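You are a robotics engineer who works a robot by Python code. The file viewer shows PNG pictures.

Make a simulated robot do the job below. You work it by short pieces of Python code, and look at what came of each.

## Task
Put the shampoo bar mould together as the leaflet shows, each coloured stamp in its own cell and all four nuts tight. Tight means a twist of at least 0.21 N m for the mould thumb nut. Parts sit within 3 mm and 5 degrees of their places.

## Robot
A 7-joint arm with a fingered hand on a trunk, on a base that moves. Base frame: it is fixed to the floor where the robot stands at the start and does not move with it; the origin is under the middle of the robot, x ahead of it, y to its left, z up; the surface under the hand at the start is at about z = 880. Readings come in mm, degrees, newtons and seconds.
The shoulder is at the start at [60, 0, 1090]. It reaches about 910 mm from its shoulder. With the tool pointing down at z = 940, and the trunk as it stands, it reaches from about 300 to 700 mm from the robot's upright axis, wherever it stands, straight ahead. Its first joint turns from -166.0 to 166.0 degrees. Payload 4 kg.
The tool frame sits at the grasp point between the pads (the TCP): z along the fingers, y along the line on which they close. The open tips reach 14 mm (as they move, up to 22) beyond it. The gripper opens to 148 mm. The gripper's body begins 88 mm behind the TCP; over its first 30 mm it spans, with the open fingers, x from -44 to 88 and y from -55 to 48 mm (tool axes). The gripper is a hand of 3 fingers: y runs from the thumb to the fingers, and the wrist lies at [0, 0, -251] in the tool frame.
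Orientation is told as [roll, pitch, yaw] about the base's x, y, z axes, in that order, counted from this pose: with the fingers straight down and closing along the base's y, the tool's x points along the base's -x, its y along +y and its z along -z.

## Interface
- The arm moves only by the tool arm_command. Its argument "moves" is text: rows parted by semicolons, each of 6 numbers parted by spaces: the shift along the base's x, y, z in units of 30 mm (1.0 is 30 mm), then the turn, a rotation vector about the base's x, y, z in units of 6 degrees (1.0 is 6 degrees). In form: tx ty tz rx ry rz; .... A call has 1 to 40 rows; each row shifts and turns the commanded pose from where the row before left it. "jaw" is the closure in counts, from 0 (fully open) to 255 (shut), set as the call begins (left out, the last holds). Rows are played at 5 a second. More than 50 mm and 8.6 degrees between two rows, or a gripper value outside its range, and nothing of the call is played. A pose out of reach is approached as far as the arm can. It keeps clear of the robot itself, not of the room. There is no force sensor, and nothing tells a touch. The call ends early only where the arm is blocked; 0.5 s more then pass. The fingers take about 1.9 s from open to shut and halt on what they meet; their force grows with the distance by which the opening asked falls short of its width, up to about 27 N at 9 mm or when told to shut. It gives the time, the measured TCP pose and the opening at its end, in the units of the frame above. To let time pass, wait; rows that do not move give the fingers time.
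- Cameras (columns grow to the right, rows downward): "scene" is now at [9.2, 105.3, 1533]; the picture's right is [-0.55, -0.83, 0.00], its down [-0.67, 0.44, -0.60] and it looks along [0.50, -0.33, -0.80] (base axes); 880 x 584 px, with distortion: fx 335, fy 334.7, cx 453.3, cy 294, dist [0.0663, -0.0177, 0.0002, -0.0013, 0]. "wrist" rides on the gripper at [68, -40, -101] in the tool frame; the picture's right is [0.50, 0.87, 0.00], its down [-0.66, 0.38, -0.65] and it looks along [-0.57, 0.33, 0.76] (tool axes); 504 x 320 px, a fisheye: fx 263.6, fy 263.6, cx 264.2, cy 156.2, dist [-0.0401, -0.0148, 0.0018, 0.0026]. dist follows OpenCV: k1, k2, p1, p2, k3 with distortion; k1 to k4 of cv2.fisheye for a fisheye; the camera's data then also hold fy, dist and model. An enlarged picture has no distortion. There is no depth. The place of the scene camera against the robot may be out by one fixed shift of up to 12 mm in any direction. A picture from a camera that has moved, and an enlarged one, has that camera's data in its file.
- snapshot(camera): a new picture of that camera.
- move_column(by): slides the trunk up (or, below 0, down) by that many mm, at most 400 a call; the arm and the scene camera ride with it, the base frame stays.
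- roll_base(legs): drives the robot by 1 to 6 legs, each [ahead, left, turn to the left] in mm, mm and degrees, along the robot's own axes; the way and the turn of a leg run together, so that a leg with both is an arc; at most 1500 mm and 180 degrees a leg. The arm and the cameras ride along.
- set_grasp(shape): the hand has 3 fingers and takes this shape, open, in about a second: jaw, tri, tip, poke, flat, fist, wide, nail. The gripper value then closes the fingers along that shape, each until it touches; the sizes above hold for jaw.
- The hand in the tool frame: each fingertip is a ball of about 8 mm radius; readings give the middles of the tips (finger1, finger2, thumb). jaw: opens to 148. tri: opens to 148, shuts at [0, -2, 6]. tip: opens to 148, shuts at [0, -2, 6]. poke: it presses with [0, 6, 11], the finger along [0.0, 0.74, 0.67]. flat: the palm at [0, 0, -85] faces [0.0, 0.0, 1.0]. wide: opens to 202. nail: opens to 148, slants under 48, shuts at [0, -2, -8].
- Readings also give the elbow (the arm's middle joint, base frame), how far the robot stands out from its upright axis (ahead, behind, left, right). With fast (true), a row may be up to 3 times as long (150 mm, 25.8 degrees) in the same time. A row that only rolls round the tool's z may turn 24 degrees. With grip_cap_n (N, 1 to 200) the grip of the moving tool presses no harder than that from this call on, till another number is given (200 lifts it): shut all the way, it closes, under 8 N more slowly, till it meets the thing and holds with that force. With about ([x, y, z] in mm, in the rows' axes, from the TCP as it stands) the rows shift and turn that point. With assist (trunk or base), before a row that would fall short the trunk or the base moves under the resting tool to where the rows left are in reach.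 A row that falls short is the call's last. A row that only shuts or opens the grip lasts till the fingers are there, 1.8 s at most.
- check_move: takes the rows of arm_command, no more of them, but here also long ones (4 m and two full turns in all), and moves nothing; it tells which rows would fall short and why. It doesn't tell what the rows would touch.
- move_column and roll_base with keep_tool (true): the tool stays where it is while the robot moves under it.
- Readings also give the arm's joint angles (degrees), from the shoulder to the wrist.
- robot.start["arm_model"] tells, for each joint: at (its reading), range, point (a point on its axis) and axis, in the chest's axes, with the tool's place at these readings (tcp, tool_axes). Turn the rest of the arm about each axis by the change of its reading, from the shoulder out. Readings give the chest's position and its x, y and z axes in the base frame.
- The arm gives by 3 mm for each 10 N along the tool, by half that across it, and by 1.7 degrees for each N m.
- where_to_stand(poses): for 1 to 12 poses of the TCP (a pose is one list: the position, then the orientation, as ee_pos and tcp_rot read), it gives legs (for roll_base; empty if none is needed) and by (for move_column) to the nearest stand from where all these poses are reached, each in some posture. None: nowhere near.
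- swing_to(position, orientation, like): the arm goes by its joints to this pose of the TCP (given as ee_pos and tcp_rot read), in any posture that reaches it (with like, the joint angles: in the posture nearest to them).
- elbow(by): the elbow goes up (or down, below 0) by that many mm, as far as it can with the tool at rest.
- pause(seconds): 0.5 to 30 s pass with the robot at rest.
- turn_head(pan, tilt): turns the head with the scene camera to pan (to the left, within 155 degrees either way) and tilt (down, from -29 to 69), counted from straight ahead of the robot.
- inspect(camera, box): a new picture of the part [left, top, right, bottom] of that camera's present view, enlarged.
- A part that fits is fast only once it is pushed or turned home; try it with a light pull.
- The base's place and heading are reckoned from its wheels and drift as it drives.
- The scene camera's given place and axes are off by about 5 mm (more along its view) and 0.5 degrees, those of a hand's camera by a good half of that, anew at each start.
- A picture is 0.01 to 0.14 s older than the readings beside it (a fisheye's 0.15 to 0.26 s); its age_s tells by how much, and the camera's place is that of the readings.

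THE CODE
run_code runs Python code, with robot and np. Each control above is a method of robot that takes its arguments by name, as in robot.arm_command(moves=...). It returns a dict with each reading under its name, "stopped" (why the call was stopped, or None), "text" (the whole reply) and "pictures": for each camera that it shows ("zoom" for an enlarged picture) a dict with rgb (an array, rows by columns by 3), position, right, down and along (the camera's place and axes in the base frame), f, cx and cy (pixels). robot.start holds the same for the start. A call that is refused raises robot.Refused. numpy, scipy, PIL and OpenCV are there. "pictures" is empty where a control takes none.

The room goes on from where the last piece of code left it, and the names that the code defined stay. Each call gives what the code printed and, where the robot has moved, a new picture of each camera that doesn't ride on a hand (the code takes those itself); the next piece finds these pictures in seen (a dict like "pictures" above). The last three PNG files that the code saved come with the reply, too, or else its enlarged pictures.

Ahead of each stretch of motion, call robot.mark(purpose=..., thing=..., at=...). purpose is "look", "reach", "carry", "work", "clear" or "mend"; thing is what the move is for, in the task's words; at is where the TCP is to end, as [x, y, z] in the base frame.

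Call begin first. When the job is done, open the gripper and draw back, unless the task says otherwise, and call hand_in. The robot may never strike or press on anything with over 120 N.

Request:
begin()

```text
The code runs in /workdir/runs/start0.
t: 0.0
ee_pos: [306.3, -104.6, 1205.6]
tcp_rot: [0.0, -0.1, 0.0]
finger_gap: 147.7
shape: jaw
fingertips: [[70.9, 41.0, 6.1], [-71.3, 40.5, 5.8], [0.4, -81.7, 5.9]]
joint angles: [-58.0, -34.1, -47.8, 106.5, -24.8, 97.2, -77.8]
elbow: [-3.9, -156.6, 1382.8]
trunk travel left (down, up): [-525.0, 65.0]
robot x, y, heading: [0.9, 2.8, -0.1]
stands out: [389.0, 285.0, 301.0, 261.0]
chest position: [0.6, -0.8, 1088.9]
chest axes: [[1.0, 0.0, 0.0], [0.0, 1.0, 0.0], [0.0, 0.0, 1.0]]
head pan, tilt: [-33.4, 53.4]
at 0 s; pictures: scene
```

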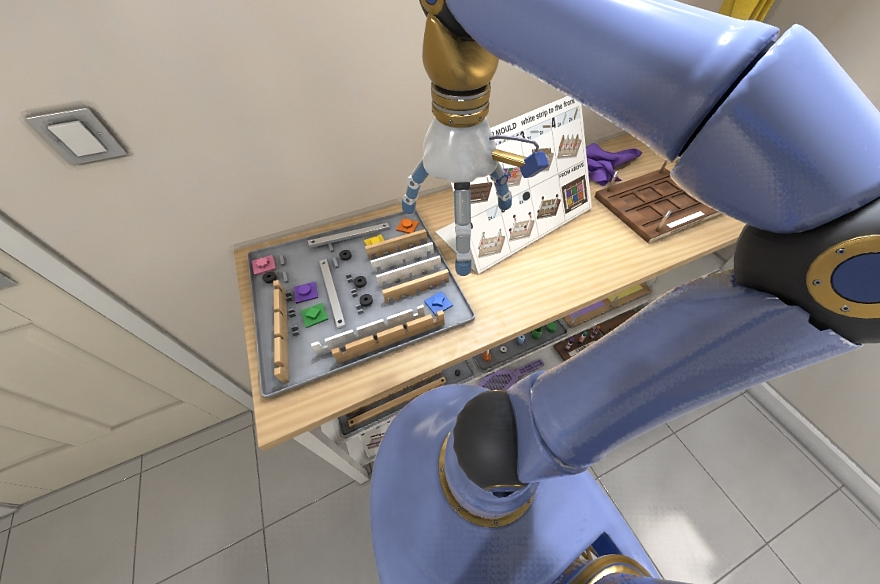

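```python
from PIL import Image
import json
print({k:(v if k!='pictures' else None) for k,v in robot.start.items()})
def sv(p,name,scale=1):
    im=Image.fromarray(p['rgb'])
    if scale!=1: im=im.resize((int(im.width*scale),int(im.height*scale)),Image.LANCZOS)
    im.save(name)
r1=robot.inspect(camera='scene',box=[440,85,610,280]); sv(r1['pictures']['zoom'],'a.png')
r2=robot.inspect(camera='scene',box=[235,195,485,410]); sv(r2['pictures']['zoom'],'b.png')
r3=robot.snapshot(camera='wrist'); sv(r3['pictures']['wrist'],'c.png',2)
print({k:(v if k!='rgb' else v.shape) for k,v in r1['pictures']['zoom'].items()})
print({k:(v if k!='rgb' else v.shape) for k,v in r3['pictures']['wrist'].items()})
print({k:(v if k!='rgb' else v.shape) for k,v in robot.start['pictures']['scene'].items()})
```

```text
{'stopped': None, 'text': 't: 0.0\nee_pos: [306.3, -104.6, 1205.6]\ntcp_rot: [0.0, -0.1, 0.0]\nfinger_gap: 147.7\nshape: jaw\nfingertips: [[70.9, 41.0, 6.1], [-71.3, 40.5, 5.8], [0.4, -81.7, 5.9]]\njoint angles: [-58.0, -34.1, -47.8, 106.5, -24.8, 97.2, -77.8]\nelbow: [-3.9, -156.6, 1382.8]\ntrunk travel left (down, up): [-525.0, 65.0]\nrobot x, y, heading: [0.9, 2.8, -0.1]\nstands out: [389.0, 285.0, 301.0, 261.0]\nchest position: [0.6, -0.8, 1088.9]\nchest axes: [[1.0, 0.0, 0.0], [0.0, 1.0, 0.0], [0.0, 0.0, 1.0]]\nhead pan, tilt: [-33.4, 53.4]', 't': 0.0, 'ee_pos': [306.3, -104.6, 1205.6], 'tcp_rot': [0.0, -0.1, 0.0], 'finger_gap': 147.7, 'shape': 'jaw', 'fingertips': [[70.9, 41.0, 6.1], [-71.3, 40.5, 5.8], [0.4, -81.7, 5.9]], 'joint angles': [-58.0, -34.1, -47.8, 106.5, -24.8, 97.2, -77.8], 'elbow': [-3.9, -156.6, 1382.8], 'trunk travel left (down, up)': [-525.0, 65.0], 'robot x, y, heading': [0.9, 2.8, -0.1], 'stands out': [389.0, 285.0, 301.0, 261.0], 'chest position': [0.6, -0.8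, 1088.9], 'chest axes': [[1.0, 0.0, 0.0], [0.0, 1.0, 0.0], [0.0, 0.0, 1.0]], 'head pan, tilt': [-33.4, 53.4], 'pictures': None, 'arm_model': {'at': [-58.0, -34.06, -47.84, 106.46, -24.76, 97.22, -77.77], 'range': [[-164.0, 164.0], [-84.0, 118.0], [-147.0, 147.0], [2.0, 147.0], [-164.0, 164.0], [-115.0, 115.0], [-172.0, 172.0]], 'point': [[60.0, 0.0, -161.7], [60.0, 0.0, 0.2], [30.1, -48.0, 83.8], [-6.2, -157.0, 292.8], [93.3, -151.1, 338.7], [306.6, -104.9, 366.3], [306.6, -104.9, 296.3]], 'axis': [[0.0, 0.0, -1.0], [-0.848, 0.53, 0.0], [-0.2968, -0.475, 0.8284], [-0.2438, 0.8765, 0.4152], [0.9696, 0.2101, 0.1258], [-0.2117, 0.9773, -0.0003], [0.0001, -0.0003, -1.0]], 'slides': [False, False, False, False, False, False, False], 'tcp': [306.6, -105.0, 115.7], 'tool_axes': [[-1.0, 0.0001, -0.0001], [0.0001, 1.0, -0.0003], [0.0001, -0.0003, -1.0]]}}
{'position': array([   9.2,  105.3, 1533. ]), 'right': array([-0.5504, -0.8349,  0.    ]), 'down': array([-0.6704,  0.4419, -0.596 ]), 'along': array([ 0.4976, -0.328 , -0.803 ]), 'f': 1018.9, 'cx': 224.6, 'cy': 622.4, 'age_s': 0.033, 'rgb': (580, 880, 3)}
{'position': array([ 237.3, -143.9, 1306.3]), 'right': array([-5.001e-01,  8.660e-01, -5.000e-04]), 'down': array([0.655 , 0.3787, 0.6538]), 'along': array([ 0.5664,  0.3266, -0.7567]), 'f': 263.6, 'cx': 264.2, 'cy': 156.2, 'fy': 263.6, 'dist': array([-0.0401, -0.0148,  0.0018,  0.0026]), 'model': 'fisheye', 'age_s': 0.231, 'rgb': (320, 504, 3)}
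{'position': array([   9.2,  105.3, 1533. ]), 'right': array([-0.5504, -0.8349,  0.    ]), 'down': array([-0.6704,  0.4419, -0.596 ]), 'along': array([ 0.4976, -0.328 , -0.803 ]), 'f': 335.0, 'cx': 453.3, 'cy': 294.0, 'fy': 334.7, 'dist': array([ 0.0663, -0.0177,  0.0002, -0.0013,  0.    ]), 'model': 'radial', 'age_s': 0.033, 'rgb': (584, 880, 3)}
at 0 s; pictures: a.png, b.png, c.png
```

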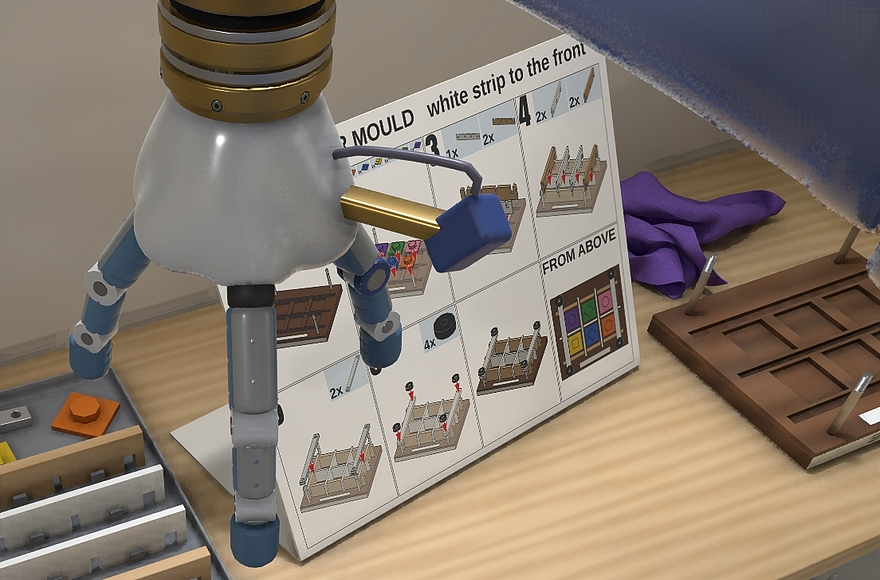

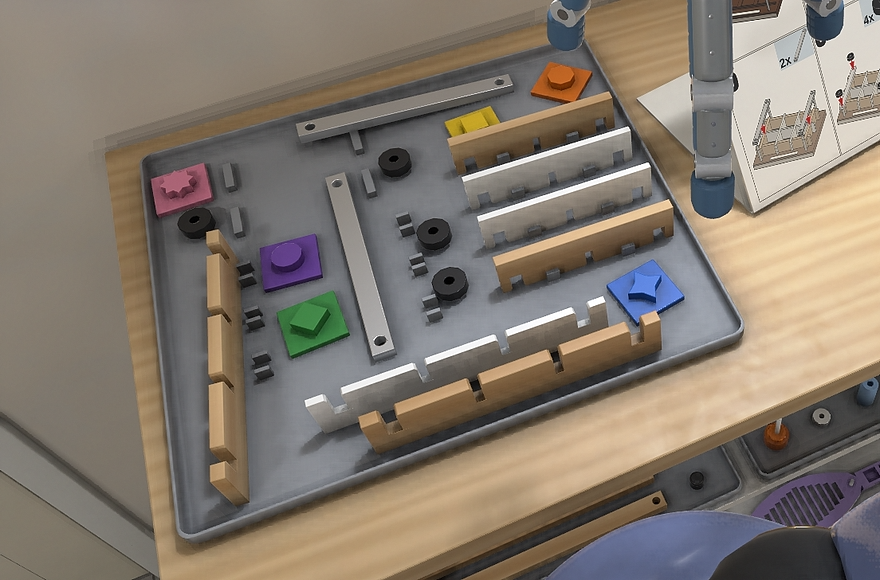

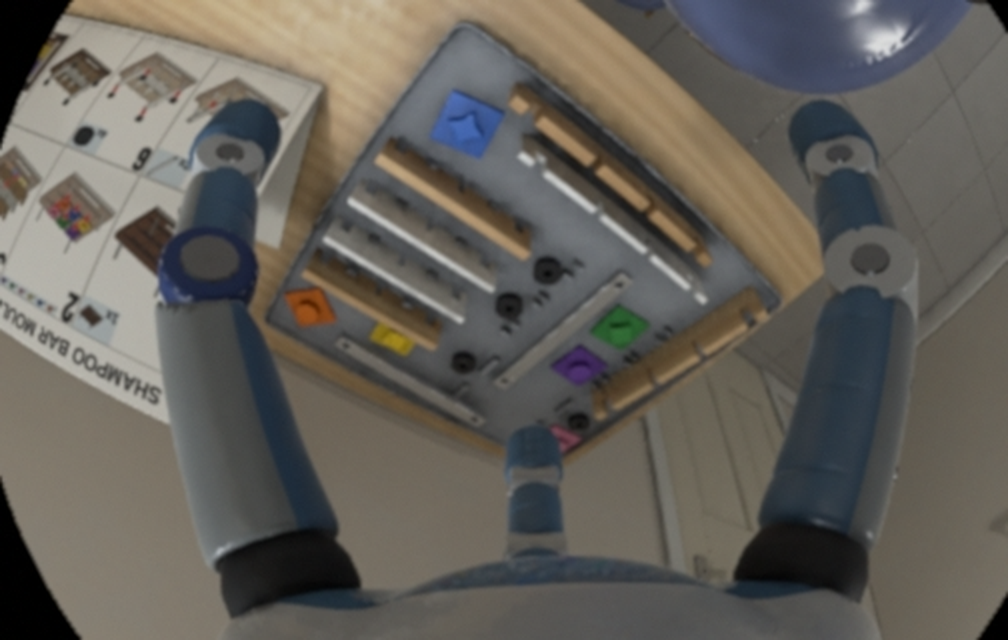

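```python
r1=robot.inspect(camera='scene',box=[525,150,605,225]); sv(r1['pictures']['zoom'],'a.png')
r2=robot.inspect(camera='scene',box=[585,150,735,250]); sv(r2['pictures']['zoom'],'b.png')
r3=robot.inspect(camera='scene',box=[465,185,565,275]); sv(r3['pictures']['zoom'],'c.png')
for r in (r1,r2,r3): print({k:(v if k!='rgb' else v.shape) for k,v in r['pictures']['zoom'].items()})
```

```text
{'position': array([   9.2,  105.3, 1533. ]), 'right': array([-0.5504, -0.8349,  0.    ]), 'down': array([-0.6704,  0.4419, -0.596 ]), 'along': array([ 0.4976, -0.328 , -0.803 ]), 'f': 2622.9, 'cx': -423.8, 'cy': 1113.9, 'age_s': 0.033, 'rgb': (580, 880, 3)}
{'position': array([   9.2,  105.3, 1533. ]), 'right': array([-0.5504, -0.8349,  0.    ]), 'down': array([-0.6704,  0.4419, -0.596 ]), 'along': array([ 0.4976, -0.328 , -0.803 ]), 'f': 1965.2, 'cx': -739.3, 'cy': 829.9, 'age_s': 0.033, 'rgb': (580, 880, 3)}
{'position': array([   9.2,  105.3, 1533. ]), 'right': array([-0.5504, -0.8349,  0.    ]), 'down': array([-0.6704,  0.4419, -0.596 ]), 'along': array([ 0.4976, -0.328 , -0.803 ]), 'f': 2173.2, 'cx': 41.9, 'cy': 703.0, 'age_s': 0.033, 'rgb': (580, 880, 3)}
at 0 s; pictures: a.png, b.png, c.png
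```

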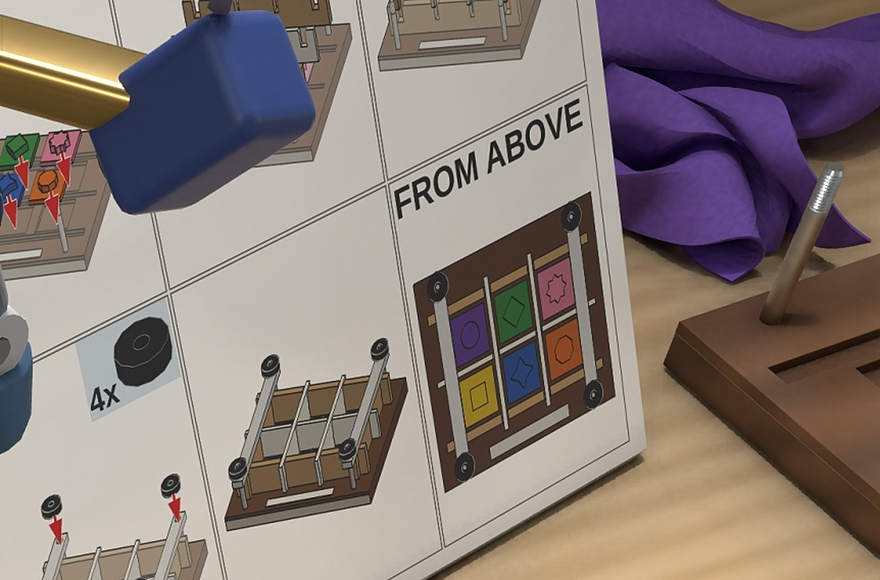

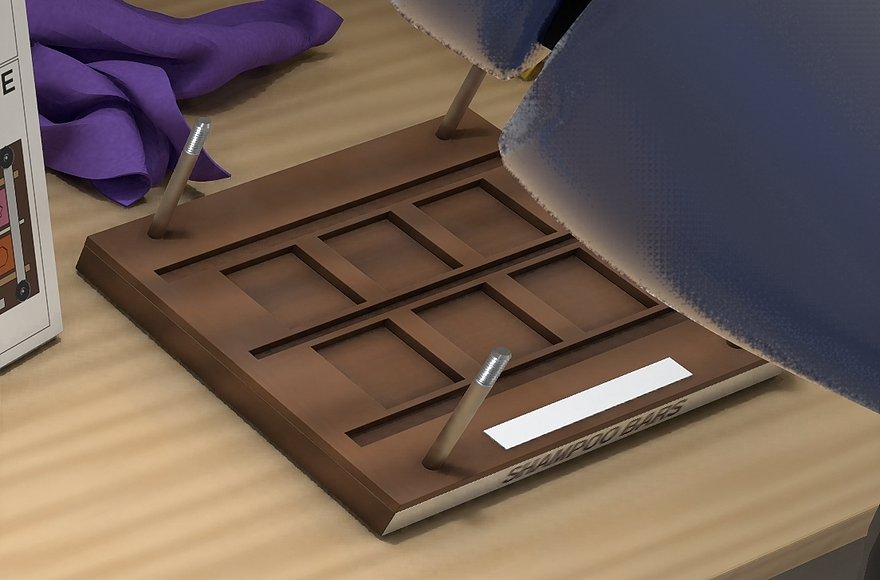

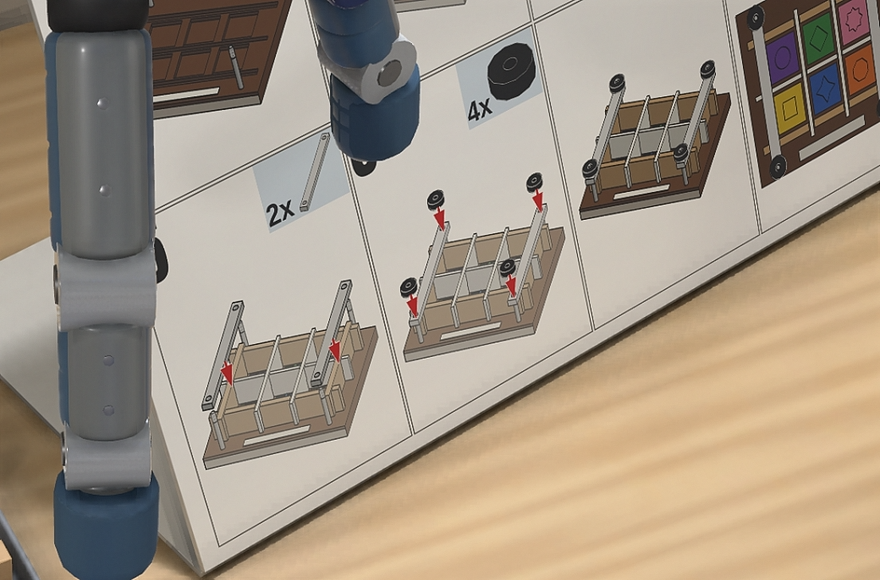

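```python
import cv2
from scipy.spatial.transform import Rotation as Rot
from scipy.optimize import least_squares
from PIL import ImageDraw
np.set_printoptions(precision=2,suppress=True,linewidth=160)
def camR(p): return np.array([p['right'],p['down'],p['along']],float)
def proj(p,P):
    P=np.atleast_2d(np.array(P,float)); c=(P-p['position'])@camR(p).T
    x=c[:,0]/c[:,2]; y=c[:,1]/c[:,2]
    m=p.get('model'); fy=p.get('fy',p['f'])
    if m=='fisheye':
        r=np.hypot(c[:,0],c[:,1]); th=np.arctan2(r,c[:,2]); k=p['dist']
        td=th*(1+k[0]*th**2+k[1]*th**4+k[2]*th**6+k[3]*th**8)
        x=c[:,0]/np.maximum(r,1e-9)*td; y=c[:,1]/np.maximum(r,1e-9)*td
    elif m=='radial':
        k1,k2,p1,p2,k3=p['dist']; r2=x*x+y*y; d=1+k1*r2+k2*r2**2+k3*r2**3
        x,y=x*d+2*p1*x*y+p2*(r2+2*x*x), y*d+p1*(r2+2*y*y)+2*p2*x*y
    return np.c_[p['f']*x+p['cx'],fy*y+p['cy']]
def ray(p,uv):
    uv=np.atleast_2d(np.array(uv,float)); fy=p.get('fy',p['f']); m=p.get('model')
    K=np.array([[p['f'],0,p['cx']],[0,fy,p['cy']],[0,0,1]])
    if m=='fisheye': n=cv2.fisheye.undistortPoints(uv[:,None,:],K,np.array(p['dist'],float))[:,0]
    elif m=='radial': n=cv2.undistortPoints(uv[:,None,:],K,np.array(p['dist'],float))[:,0]
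    else: n=np.c_[(uv[:,0]-p['cx'])/p['f'],(uv[:,1]-p['cy'])/fy]
    d=np.c_[n,np.ones(len(n))]@camR(p)
    return d/np.linalg.norm(d,axis=1)[:,None]
def onz(p,uv,z):
    d=ray(p,uv); t=(np.array(z,float)-p['position'][2])/d[:,2]
    return p['position']+d*t[:,None]
def tri(obs):
    A=np.zeros((3,3));b=np.zeros(3)
    for p,uv in obs:
        d=ray(p,uv)[0];M=np.eye(3)-np.outer(d,d);A+=M;b+=M@p['position']
    X=np.linalg.solve(A,b)
    return X,[float(np.linalg.norm(np.cross(X-p['position'],ray(p,uv)[0]))) for p,uv in obs]
def topview(p,x0,x1,y0,y1,z,s=3,grid=20):
    # picture up = +x, left = +y
    W=int((y1-y0)*s);H=int((x1-x0)*s)
    v,u=np.mgrid[0:H,0:W]
    P=np.c_[(x1-v/s).ravel(),(y1-u/s).ravel(),np.full(H*W,z)]
    uv=proj(p,P).astype(np.float32)
    im=cv2.remap(p['rgb'],uv[:,0].reshape(H,W),uv[:,1].reshape(H,W),cv2.INTER_CUBIC)
    im=Image.fromarray(im);d=ImageDraw.Draw(im,'RGBA')
    if grid:
        for x in range(int(np.ceil(x0/grid))*grid,int(x1)+1,grid):
            d.line([(0,(x1-x)*s),(W,(x1-x)*s)],fill=(0,255,255,60));d.text((2,(x1-x)*s),str(x),fill=(255,255,0,255))
        for y in range(int(np.ceil(y0/grid))*grid,int(y1)+1,grid):
            d.line([((y1-y)*s,0),((y1-y)*s,H)],fill=(0,255,255,60));d.text(((y1-y)*s+2,2),str(y),fill=(255,255,0,255))
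    return im
def zoom(cam,box): return robot.inspect(camera=cam,box=[int(round(b)) for b in box])['pictures']['zoom']
Z0={}
Z0['tray']=zoom('scene',[235,195,485,410]); Z0['base']=zoom('scene',[585,150,735,250]); Z0['leaf']=zoom('scene',[440,85,610,280])
S0=robot.start['pictures']['scene']; W0=robot.snapshot(camera='wrist')['pictures']['wrist']
print(onz(Z0['tray'],[[143,160],[580,40],[743,330],[182,538]],885))
print(onz(Z0['base'],[[88,237],[394,512],[472,107]],895))
print(onz(Z0['leaf'],[[302,560],[638,370],[171,433]],880))
print(onz(S0,[[233,247],[258,447],[735,243],[625,131]],880))
topview(Z0['tray'],280,680,-120,320,883,2.2).save('a.png')
topview(S0,250,750,-800,350,880,1.0,50).save('b.png')
```

```text
[[ 809.74  209.55  885.  ]
 [ 731.61 -233.11  885.  ]
 [ 329.15 -163.63  885.  ]
 [ 407.72  280.94  885.  ]]
[[ 488.48 -726.81  895.  ]
 [ 269.82 -690.14  895.  ]
 [ 451.78 -993.26  895.  ]]
[[ 432.48 -251.22  880.  ]
 [ 447.97 -668.12  880.  ]
 [ 623.49 -240.18  880.  ]]
[[  861.44   237.28   880.  ]
 [  322.06   312.96   880.  ]
 [  144.97  -873.75   880.  ]
 [  687.98 -1094.27   880.  ]]
at 0 s; pictures: a.png, b.png
```

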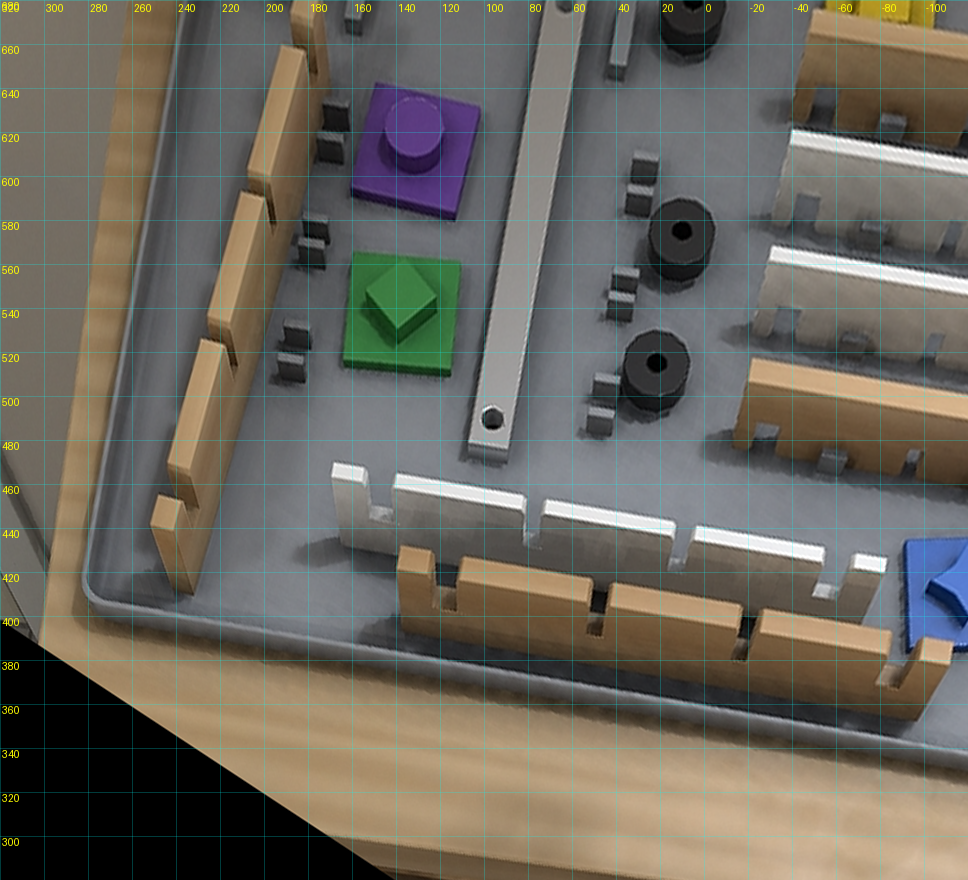

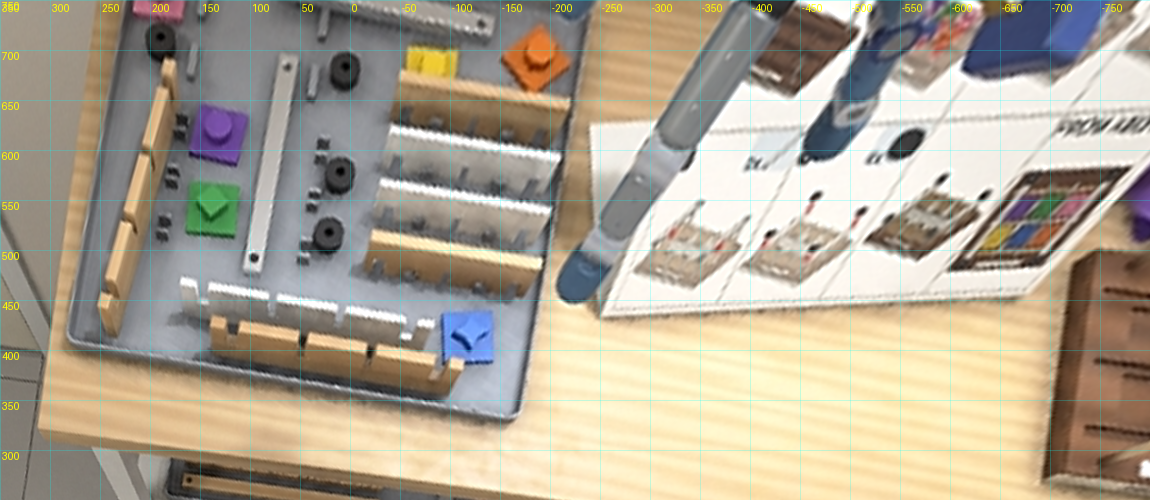

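```python
import time
Z0['t1']=zoom('scene',[245,245,345,335]); sv(Z0['t1'],'a.png')
Z0['t2']=zoom('scene',[355,210,465,320]); sv(Z0['t2'],'b.png')
Z0['w1']=zoom('wrist',[190,20,330,120]); sv(Z0['w1'],'c.png')
print({k:(v if k!='rgb' else v.shape) for k,v in Z0['w1'].items()})
```

```text
{'position': array([ 237.3, -143.9, 1306.3]), 'right': array([-0.5 ,  0.87, -0.  ]), 'down': array([0.66, 0.38, 0.65]), 'along': array([ 0.57,  0.33, -0.76]), 'f': 822.7, 'cx': 267.9, 'cy': 554.8, 'age_s': 0.231, 'rgb': (504, 504, 3)}
at 0 s; pictures: a.png, b.png, c.png
```

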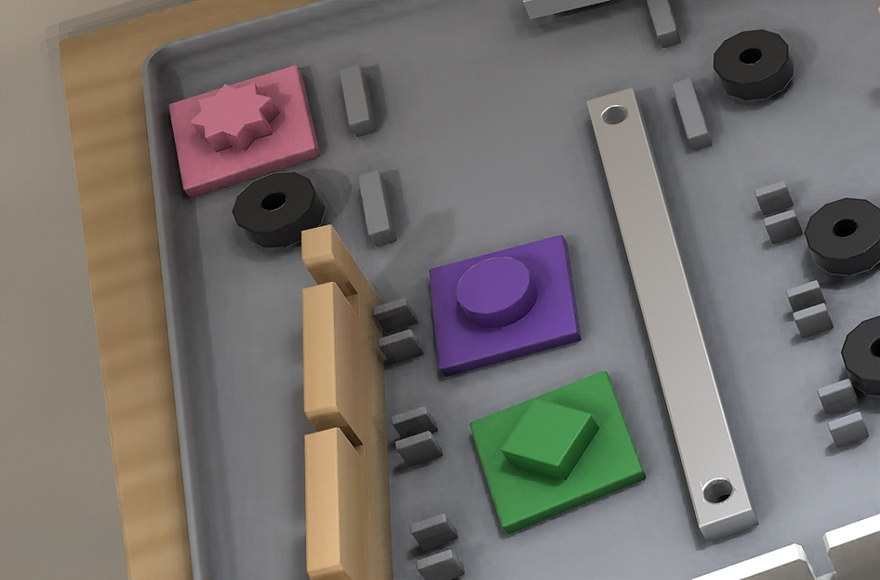

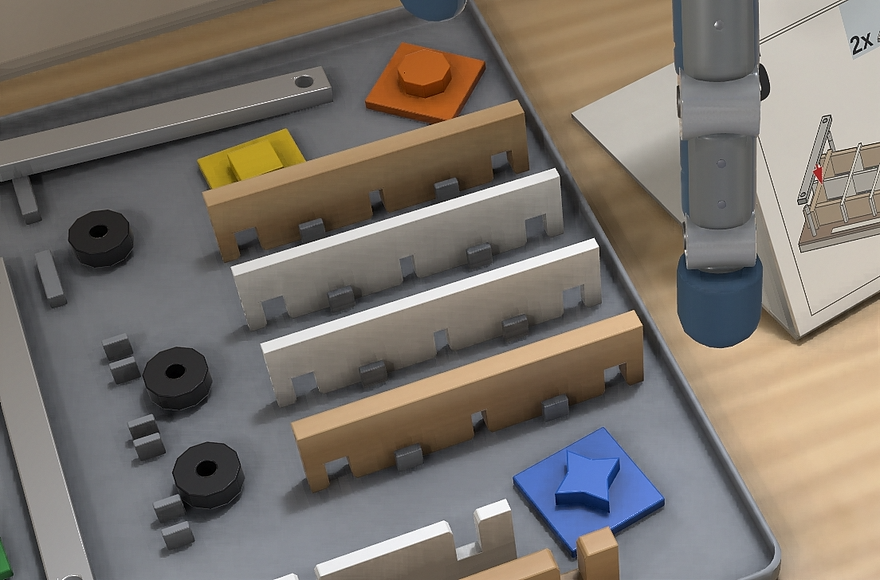

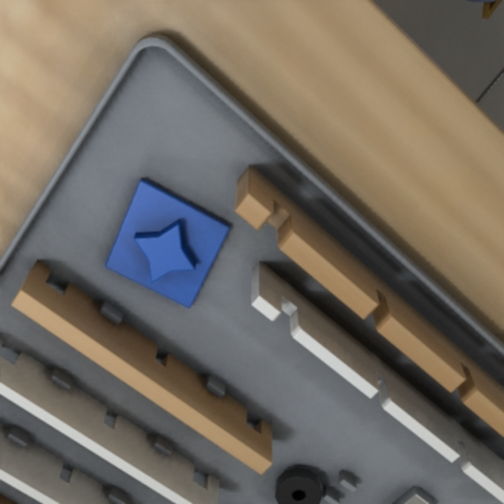

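```python
R0=np.diag([-1.,1,-1])
def toolR(rot): return Rot.from_euler('xyz',rot,degrees=True).as_matrix()@R0
def tips_base(r): return np.array(r['ee_pos'])+np.array(r['fingertips'])@toolR(r['tcp_rot']).T
def draw(p,pts=(),lines=(),s=1,col=(255,0,0),r=3,im=None):
    if im is None:
        im=Image.fromarray(p['rgb'])
        if s!=1: im=im.resize((int(im.width*s),int(im.height*s)),Image.BICUBIC)
    d=ImageDraw.Draw(im)
    if len(pts):
        for u,v in (proj(p,pts)+.5)*s-.5: d.line([(u-r,v),(u+r,v)],fill=col);d.line([(u,v-r),(u,v+r)],fill=col)
    for L in lines:
        d.line([tuple(x) for x in (proj(p,L)+.5)*s-.5],fill=col)
    return im
def sphere_outline(p,C,rad):
    d=np.array(C)-p['position'];d/=np.linalg.norm(d);a=np.cross(d,[0.3,0.2,1]);a/=np.linalg.norm(a);b=np.cross(d,a)
    t=np.linspace(0,2*np.pi,40)
    return np.array(C)+rad*(np.outer(np.cos(t),a)+np.outer(np.sin(t),b))
T=tips_base(robot.start);print(T)
Z0['h']=zoom('scene',[390,170,530,285])
draw(Z0['h'],T,[sphere_outline(Z0['h'],c,8) for c in T]).save('a.png')
draw(W0,T,[sphere_outline(W0,c,8) for c in T],s=2).save('b.png')
Z0['b']=zoom('scene',[230,330,700,584]);sv(Z0['b'],'c.png')
```

```text
[[ 235.41  -63.6  1199.38]
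 [ 377.61  -64.1  1199.92]
 [ 305.91 -186.3  1199.7 ]]
at 0 s; pictures: a.png, b.png, c.png
```

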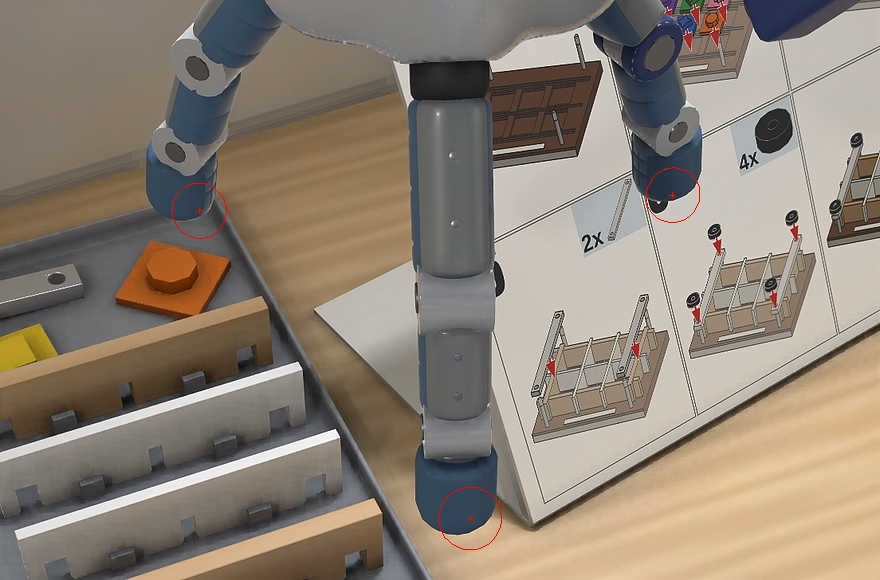

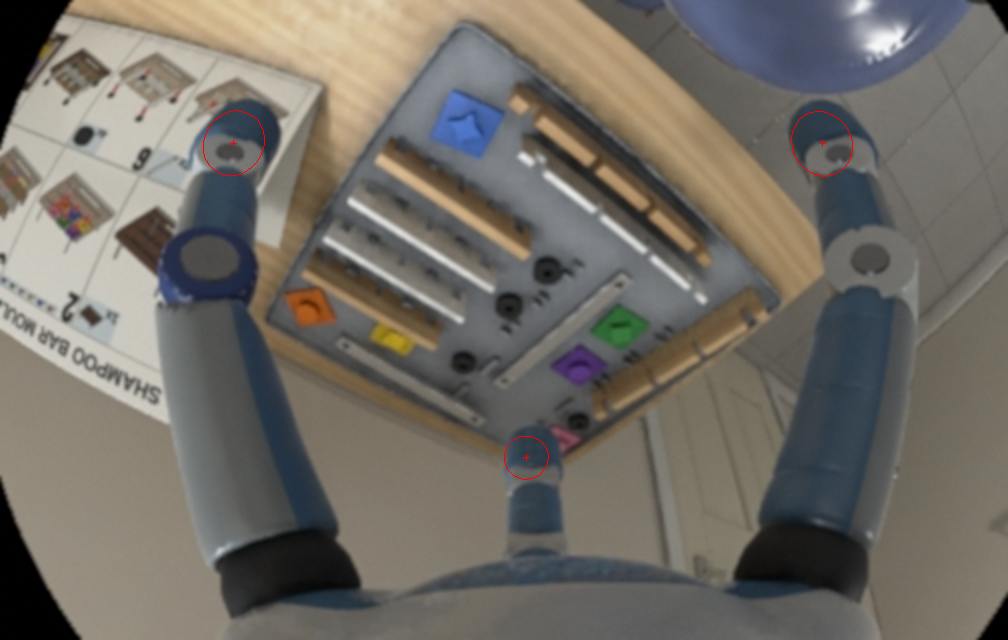

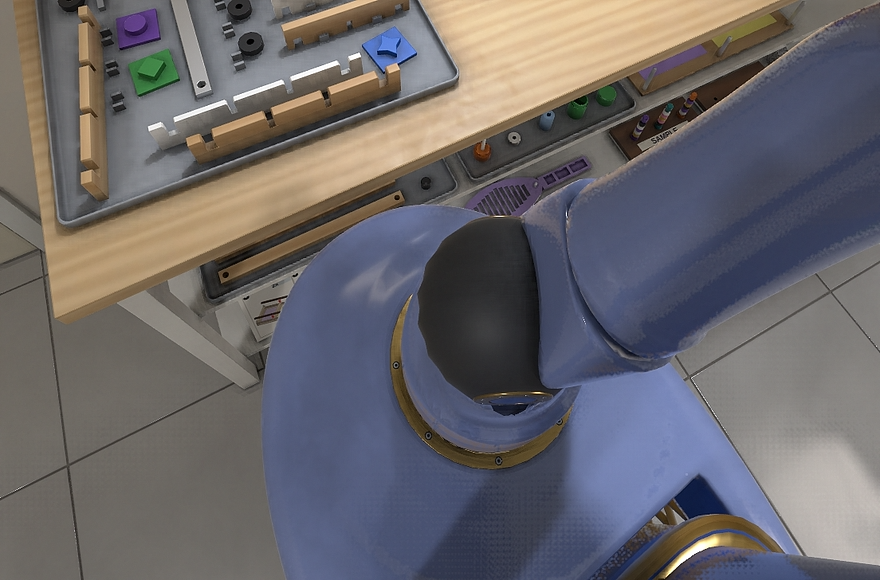

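```python
def zat(cam,pic,P,w):
    u,v=proj(pic,P)[0]; a=(880/580 if cam=='scene' else 1)
    return zoom(cam,[u-w/2,v-w/2/a,u+w/2,v+w/2/a])
Z0['pg']=zat('scene',S0,[570,135,885],80); sv(Z0['pg'],'a.png')
Z0['bl']=zat('scene',S0,[412,-115,885],60); sv(Z0['bl'],'b.png')
Z0['yo']=zat('scene',S0,[680,-130,885],70); sv(Z0['yo'],'c.png')
for k in ('pg','bl','yo'): print(Z0[k]['f'])
print(onz(Z0['b'],[[400,208],[330,245],[270,350],[560,235]],930))
print(robot.where_to_stand(poses=[[765,190,895,0,0,0]])['text'])
print(robot.where_to_stand(poses=[[765,190,895,0,0,0],[400,-830,900,0,0,0]])['text'])
print(robot.where_to_stand(poses=[[412,-115,895,0,0,0],[400,-830,900,0,0,0]])['text'])
```

```text
3763.6
4861.0
4139.9
[[ 215.25   -9.86  930.  ]
 [ 221.04   64.07  930.  ]
 [ 170.41  150.03  930.  ]
 [ 109.77 -121.86  930.  ]]
legs: [[375.0, 600.0, 0.0]]
by: 0.0
legs: None
by: None
legs: [[0.0, -450.0, 0.0]]
by: -100.0
at 0 s; pictures: scene, a.png, b.png, c.png
```

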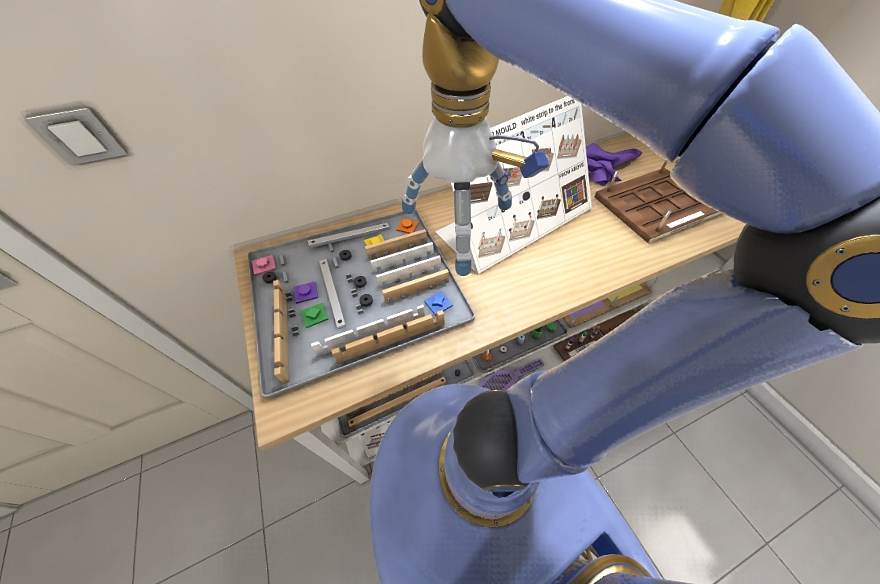

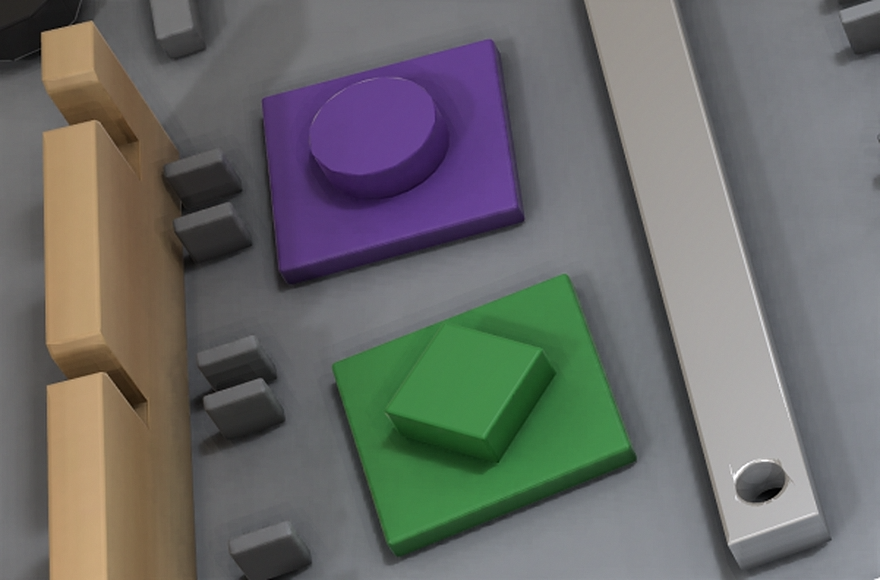

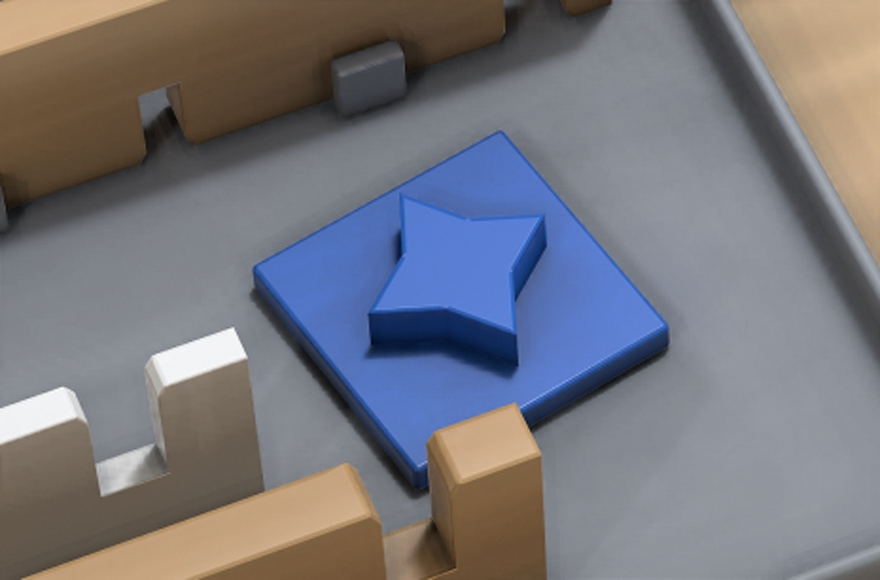

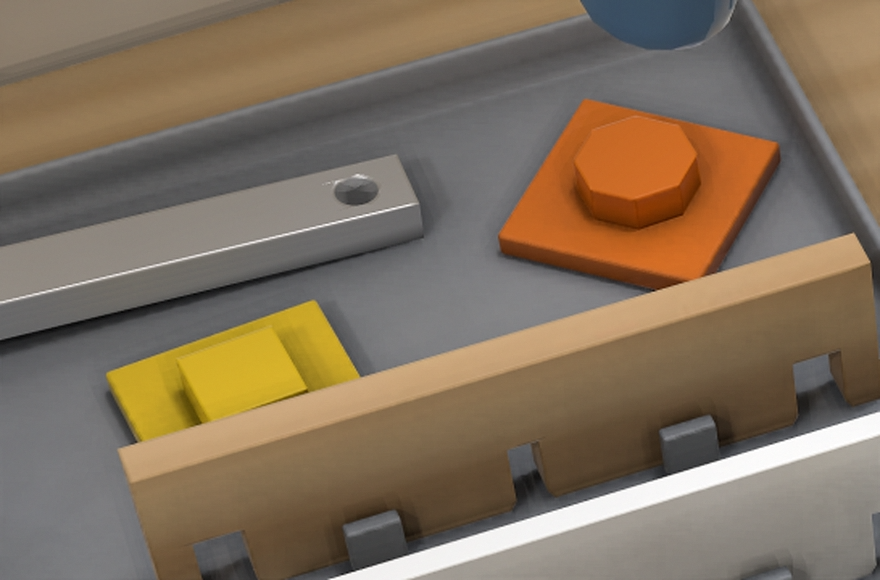

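```python
AM=robot.start['arm_model']
def fk(q):
    R=np.eye(3);t=np.zeros(3);pts=[]
    for i in range(7):
        a=np.array(AM['axis'][i]);p=np.array(AM['point'][i]);Ri=Rot.from_rotvec(a/np.linalg.norm(a)*np.radians(q[i]-AM['at'][i])).as_matrix()
        pts.append(R@p+t)
        t=R@(p-Ri@p)+t;R=R@Ri
    return R@np.array(AM['tcp'])+t,R@np.array(AM['tool_axes']).T,np.array(pts)
for q4 in (2,10,20,30,40,60,106):
    _,_,pts=fk([0,0,0,q4,0,0,0]);print(q4,np.linalg.norm(pts[5]-pts[1]))
print('leg foot',onz(Z0['b'],[[250,390],[262,378]],0),'leg top',onz(Z0['b'],[[120,302],[160,287]],850))
E=onz(Z0['b'],[[57,313],[400,150],[820,0]],880);print(E)
for y in (0,-200,-400):
  for x in (700,720,740,760):
    print(x,y,robot.where_to_stand(poses=[[x+y*0.148,y,895,0,0,0]])['text'].replace('\n',' '))
sv(zoom('wrist',[280,0,504,160]),'a.png',1.6)
sv(zoom('wrist',[70,30,170,130]),'b.png',1.6)
sv(zoom('scene',[500,400,760,584]),'c.png')
```

```text
2 661.2598134821
10 663.929755259563
20 662.7202697008153
30 656.4690574908075
40 645.2237513805486
60 608.1310438861367
106 455.58031749407155
leg foot [[372.51 287.41   0.  ]
 [379.15 256.75   0.  ]] leg top [[315.03 262.84 850.  ]
 [306.91 224.1  850.  ]]
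[[ 324.83  309.26  880.  ]
 [ 288.65  -55.22  880.  ]
 [ 167.65 -630.36  880.  ]]
700 0 legs: [[75.0, 0.0, 0.0]] by: -100.0
720 0 legs: [[75.0, 0.0, 0.0]] by: -100.0
740 0 legs: [[75.0, 0.0, 0.0]] by: -100.0
760 0 legs: [[600.0, 600.0, 0.0], [0.0, 0.0, -30.0]] by: 0.0
700 -200 legs: [[75.0, 0.0, 0.0]] by: -100.0
720 -200 legs: [[75.0, 0.0, 0.0]] by: -100.0
740 -200 legs: [[75.0, 0.0, 0.0]] by: -100.0
760 -200 legs: None by: None
700 -400 legs: [[0.0, -300.0, 0.0]] by: 0.0
720 -400 legs: [[0.0, -300.0, 0.0]] by: 0.0
740 -400 legs: [[0.0, -375.0, 0.0]] by: 0.0
760 -400 legs: None by: None
at 0 s; pictures: scene, a.png, b.png, c.png
```

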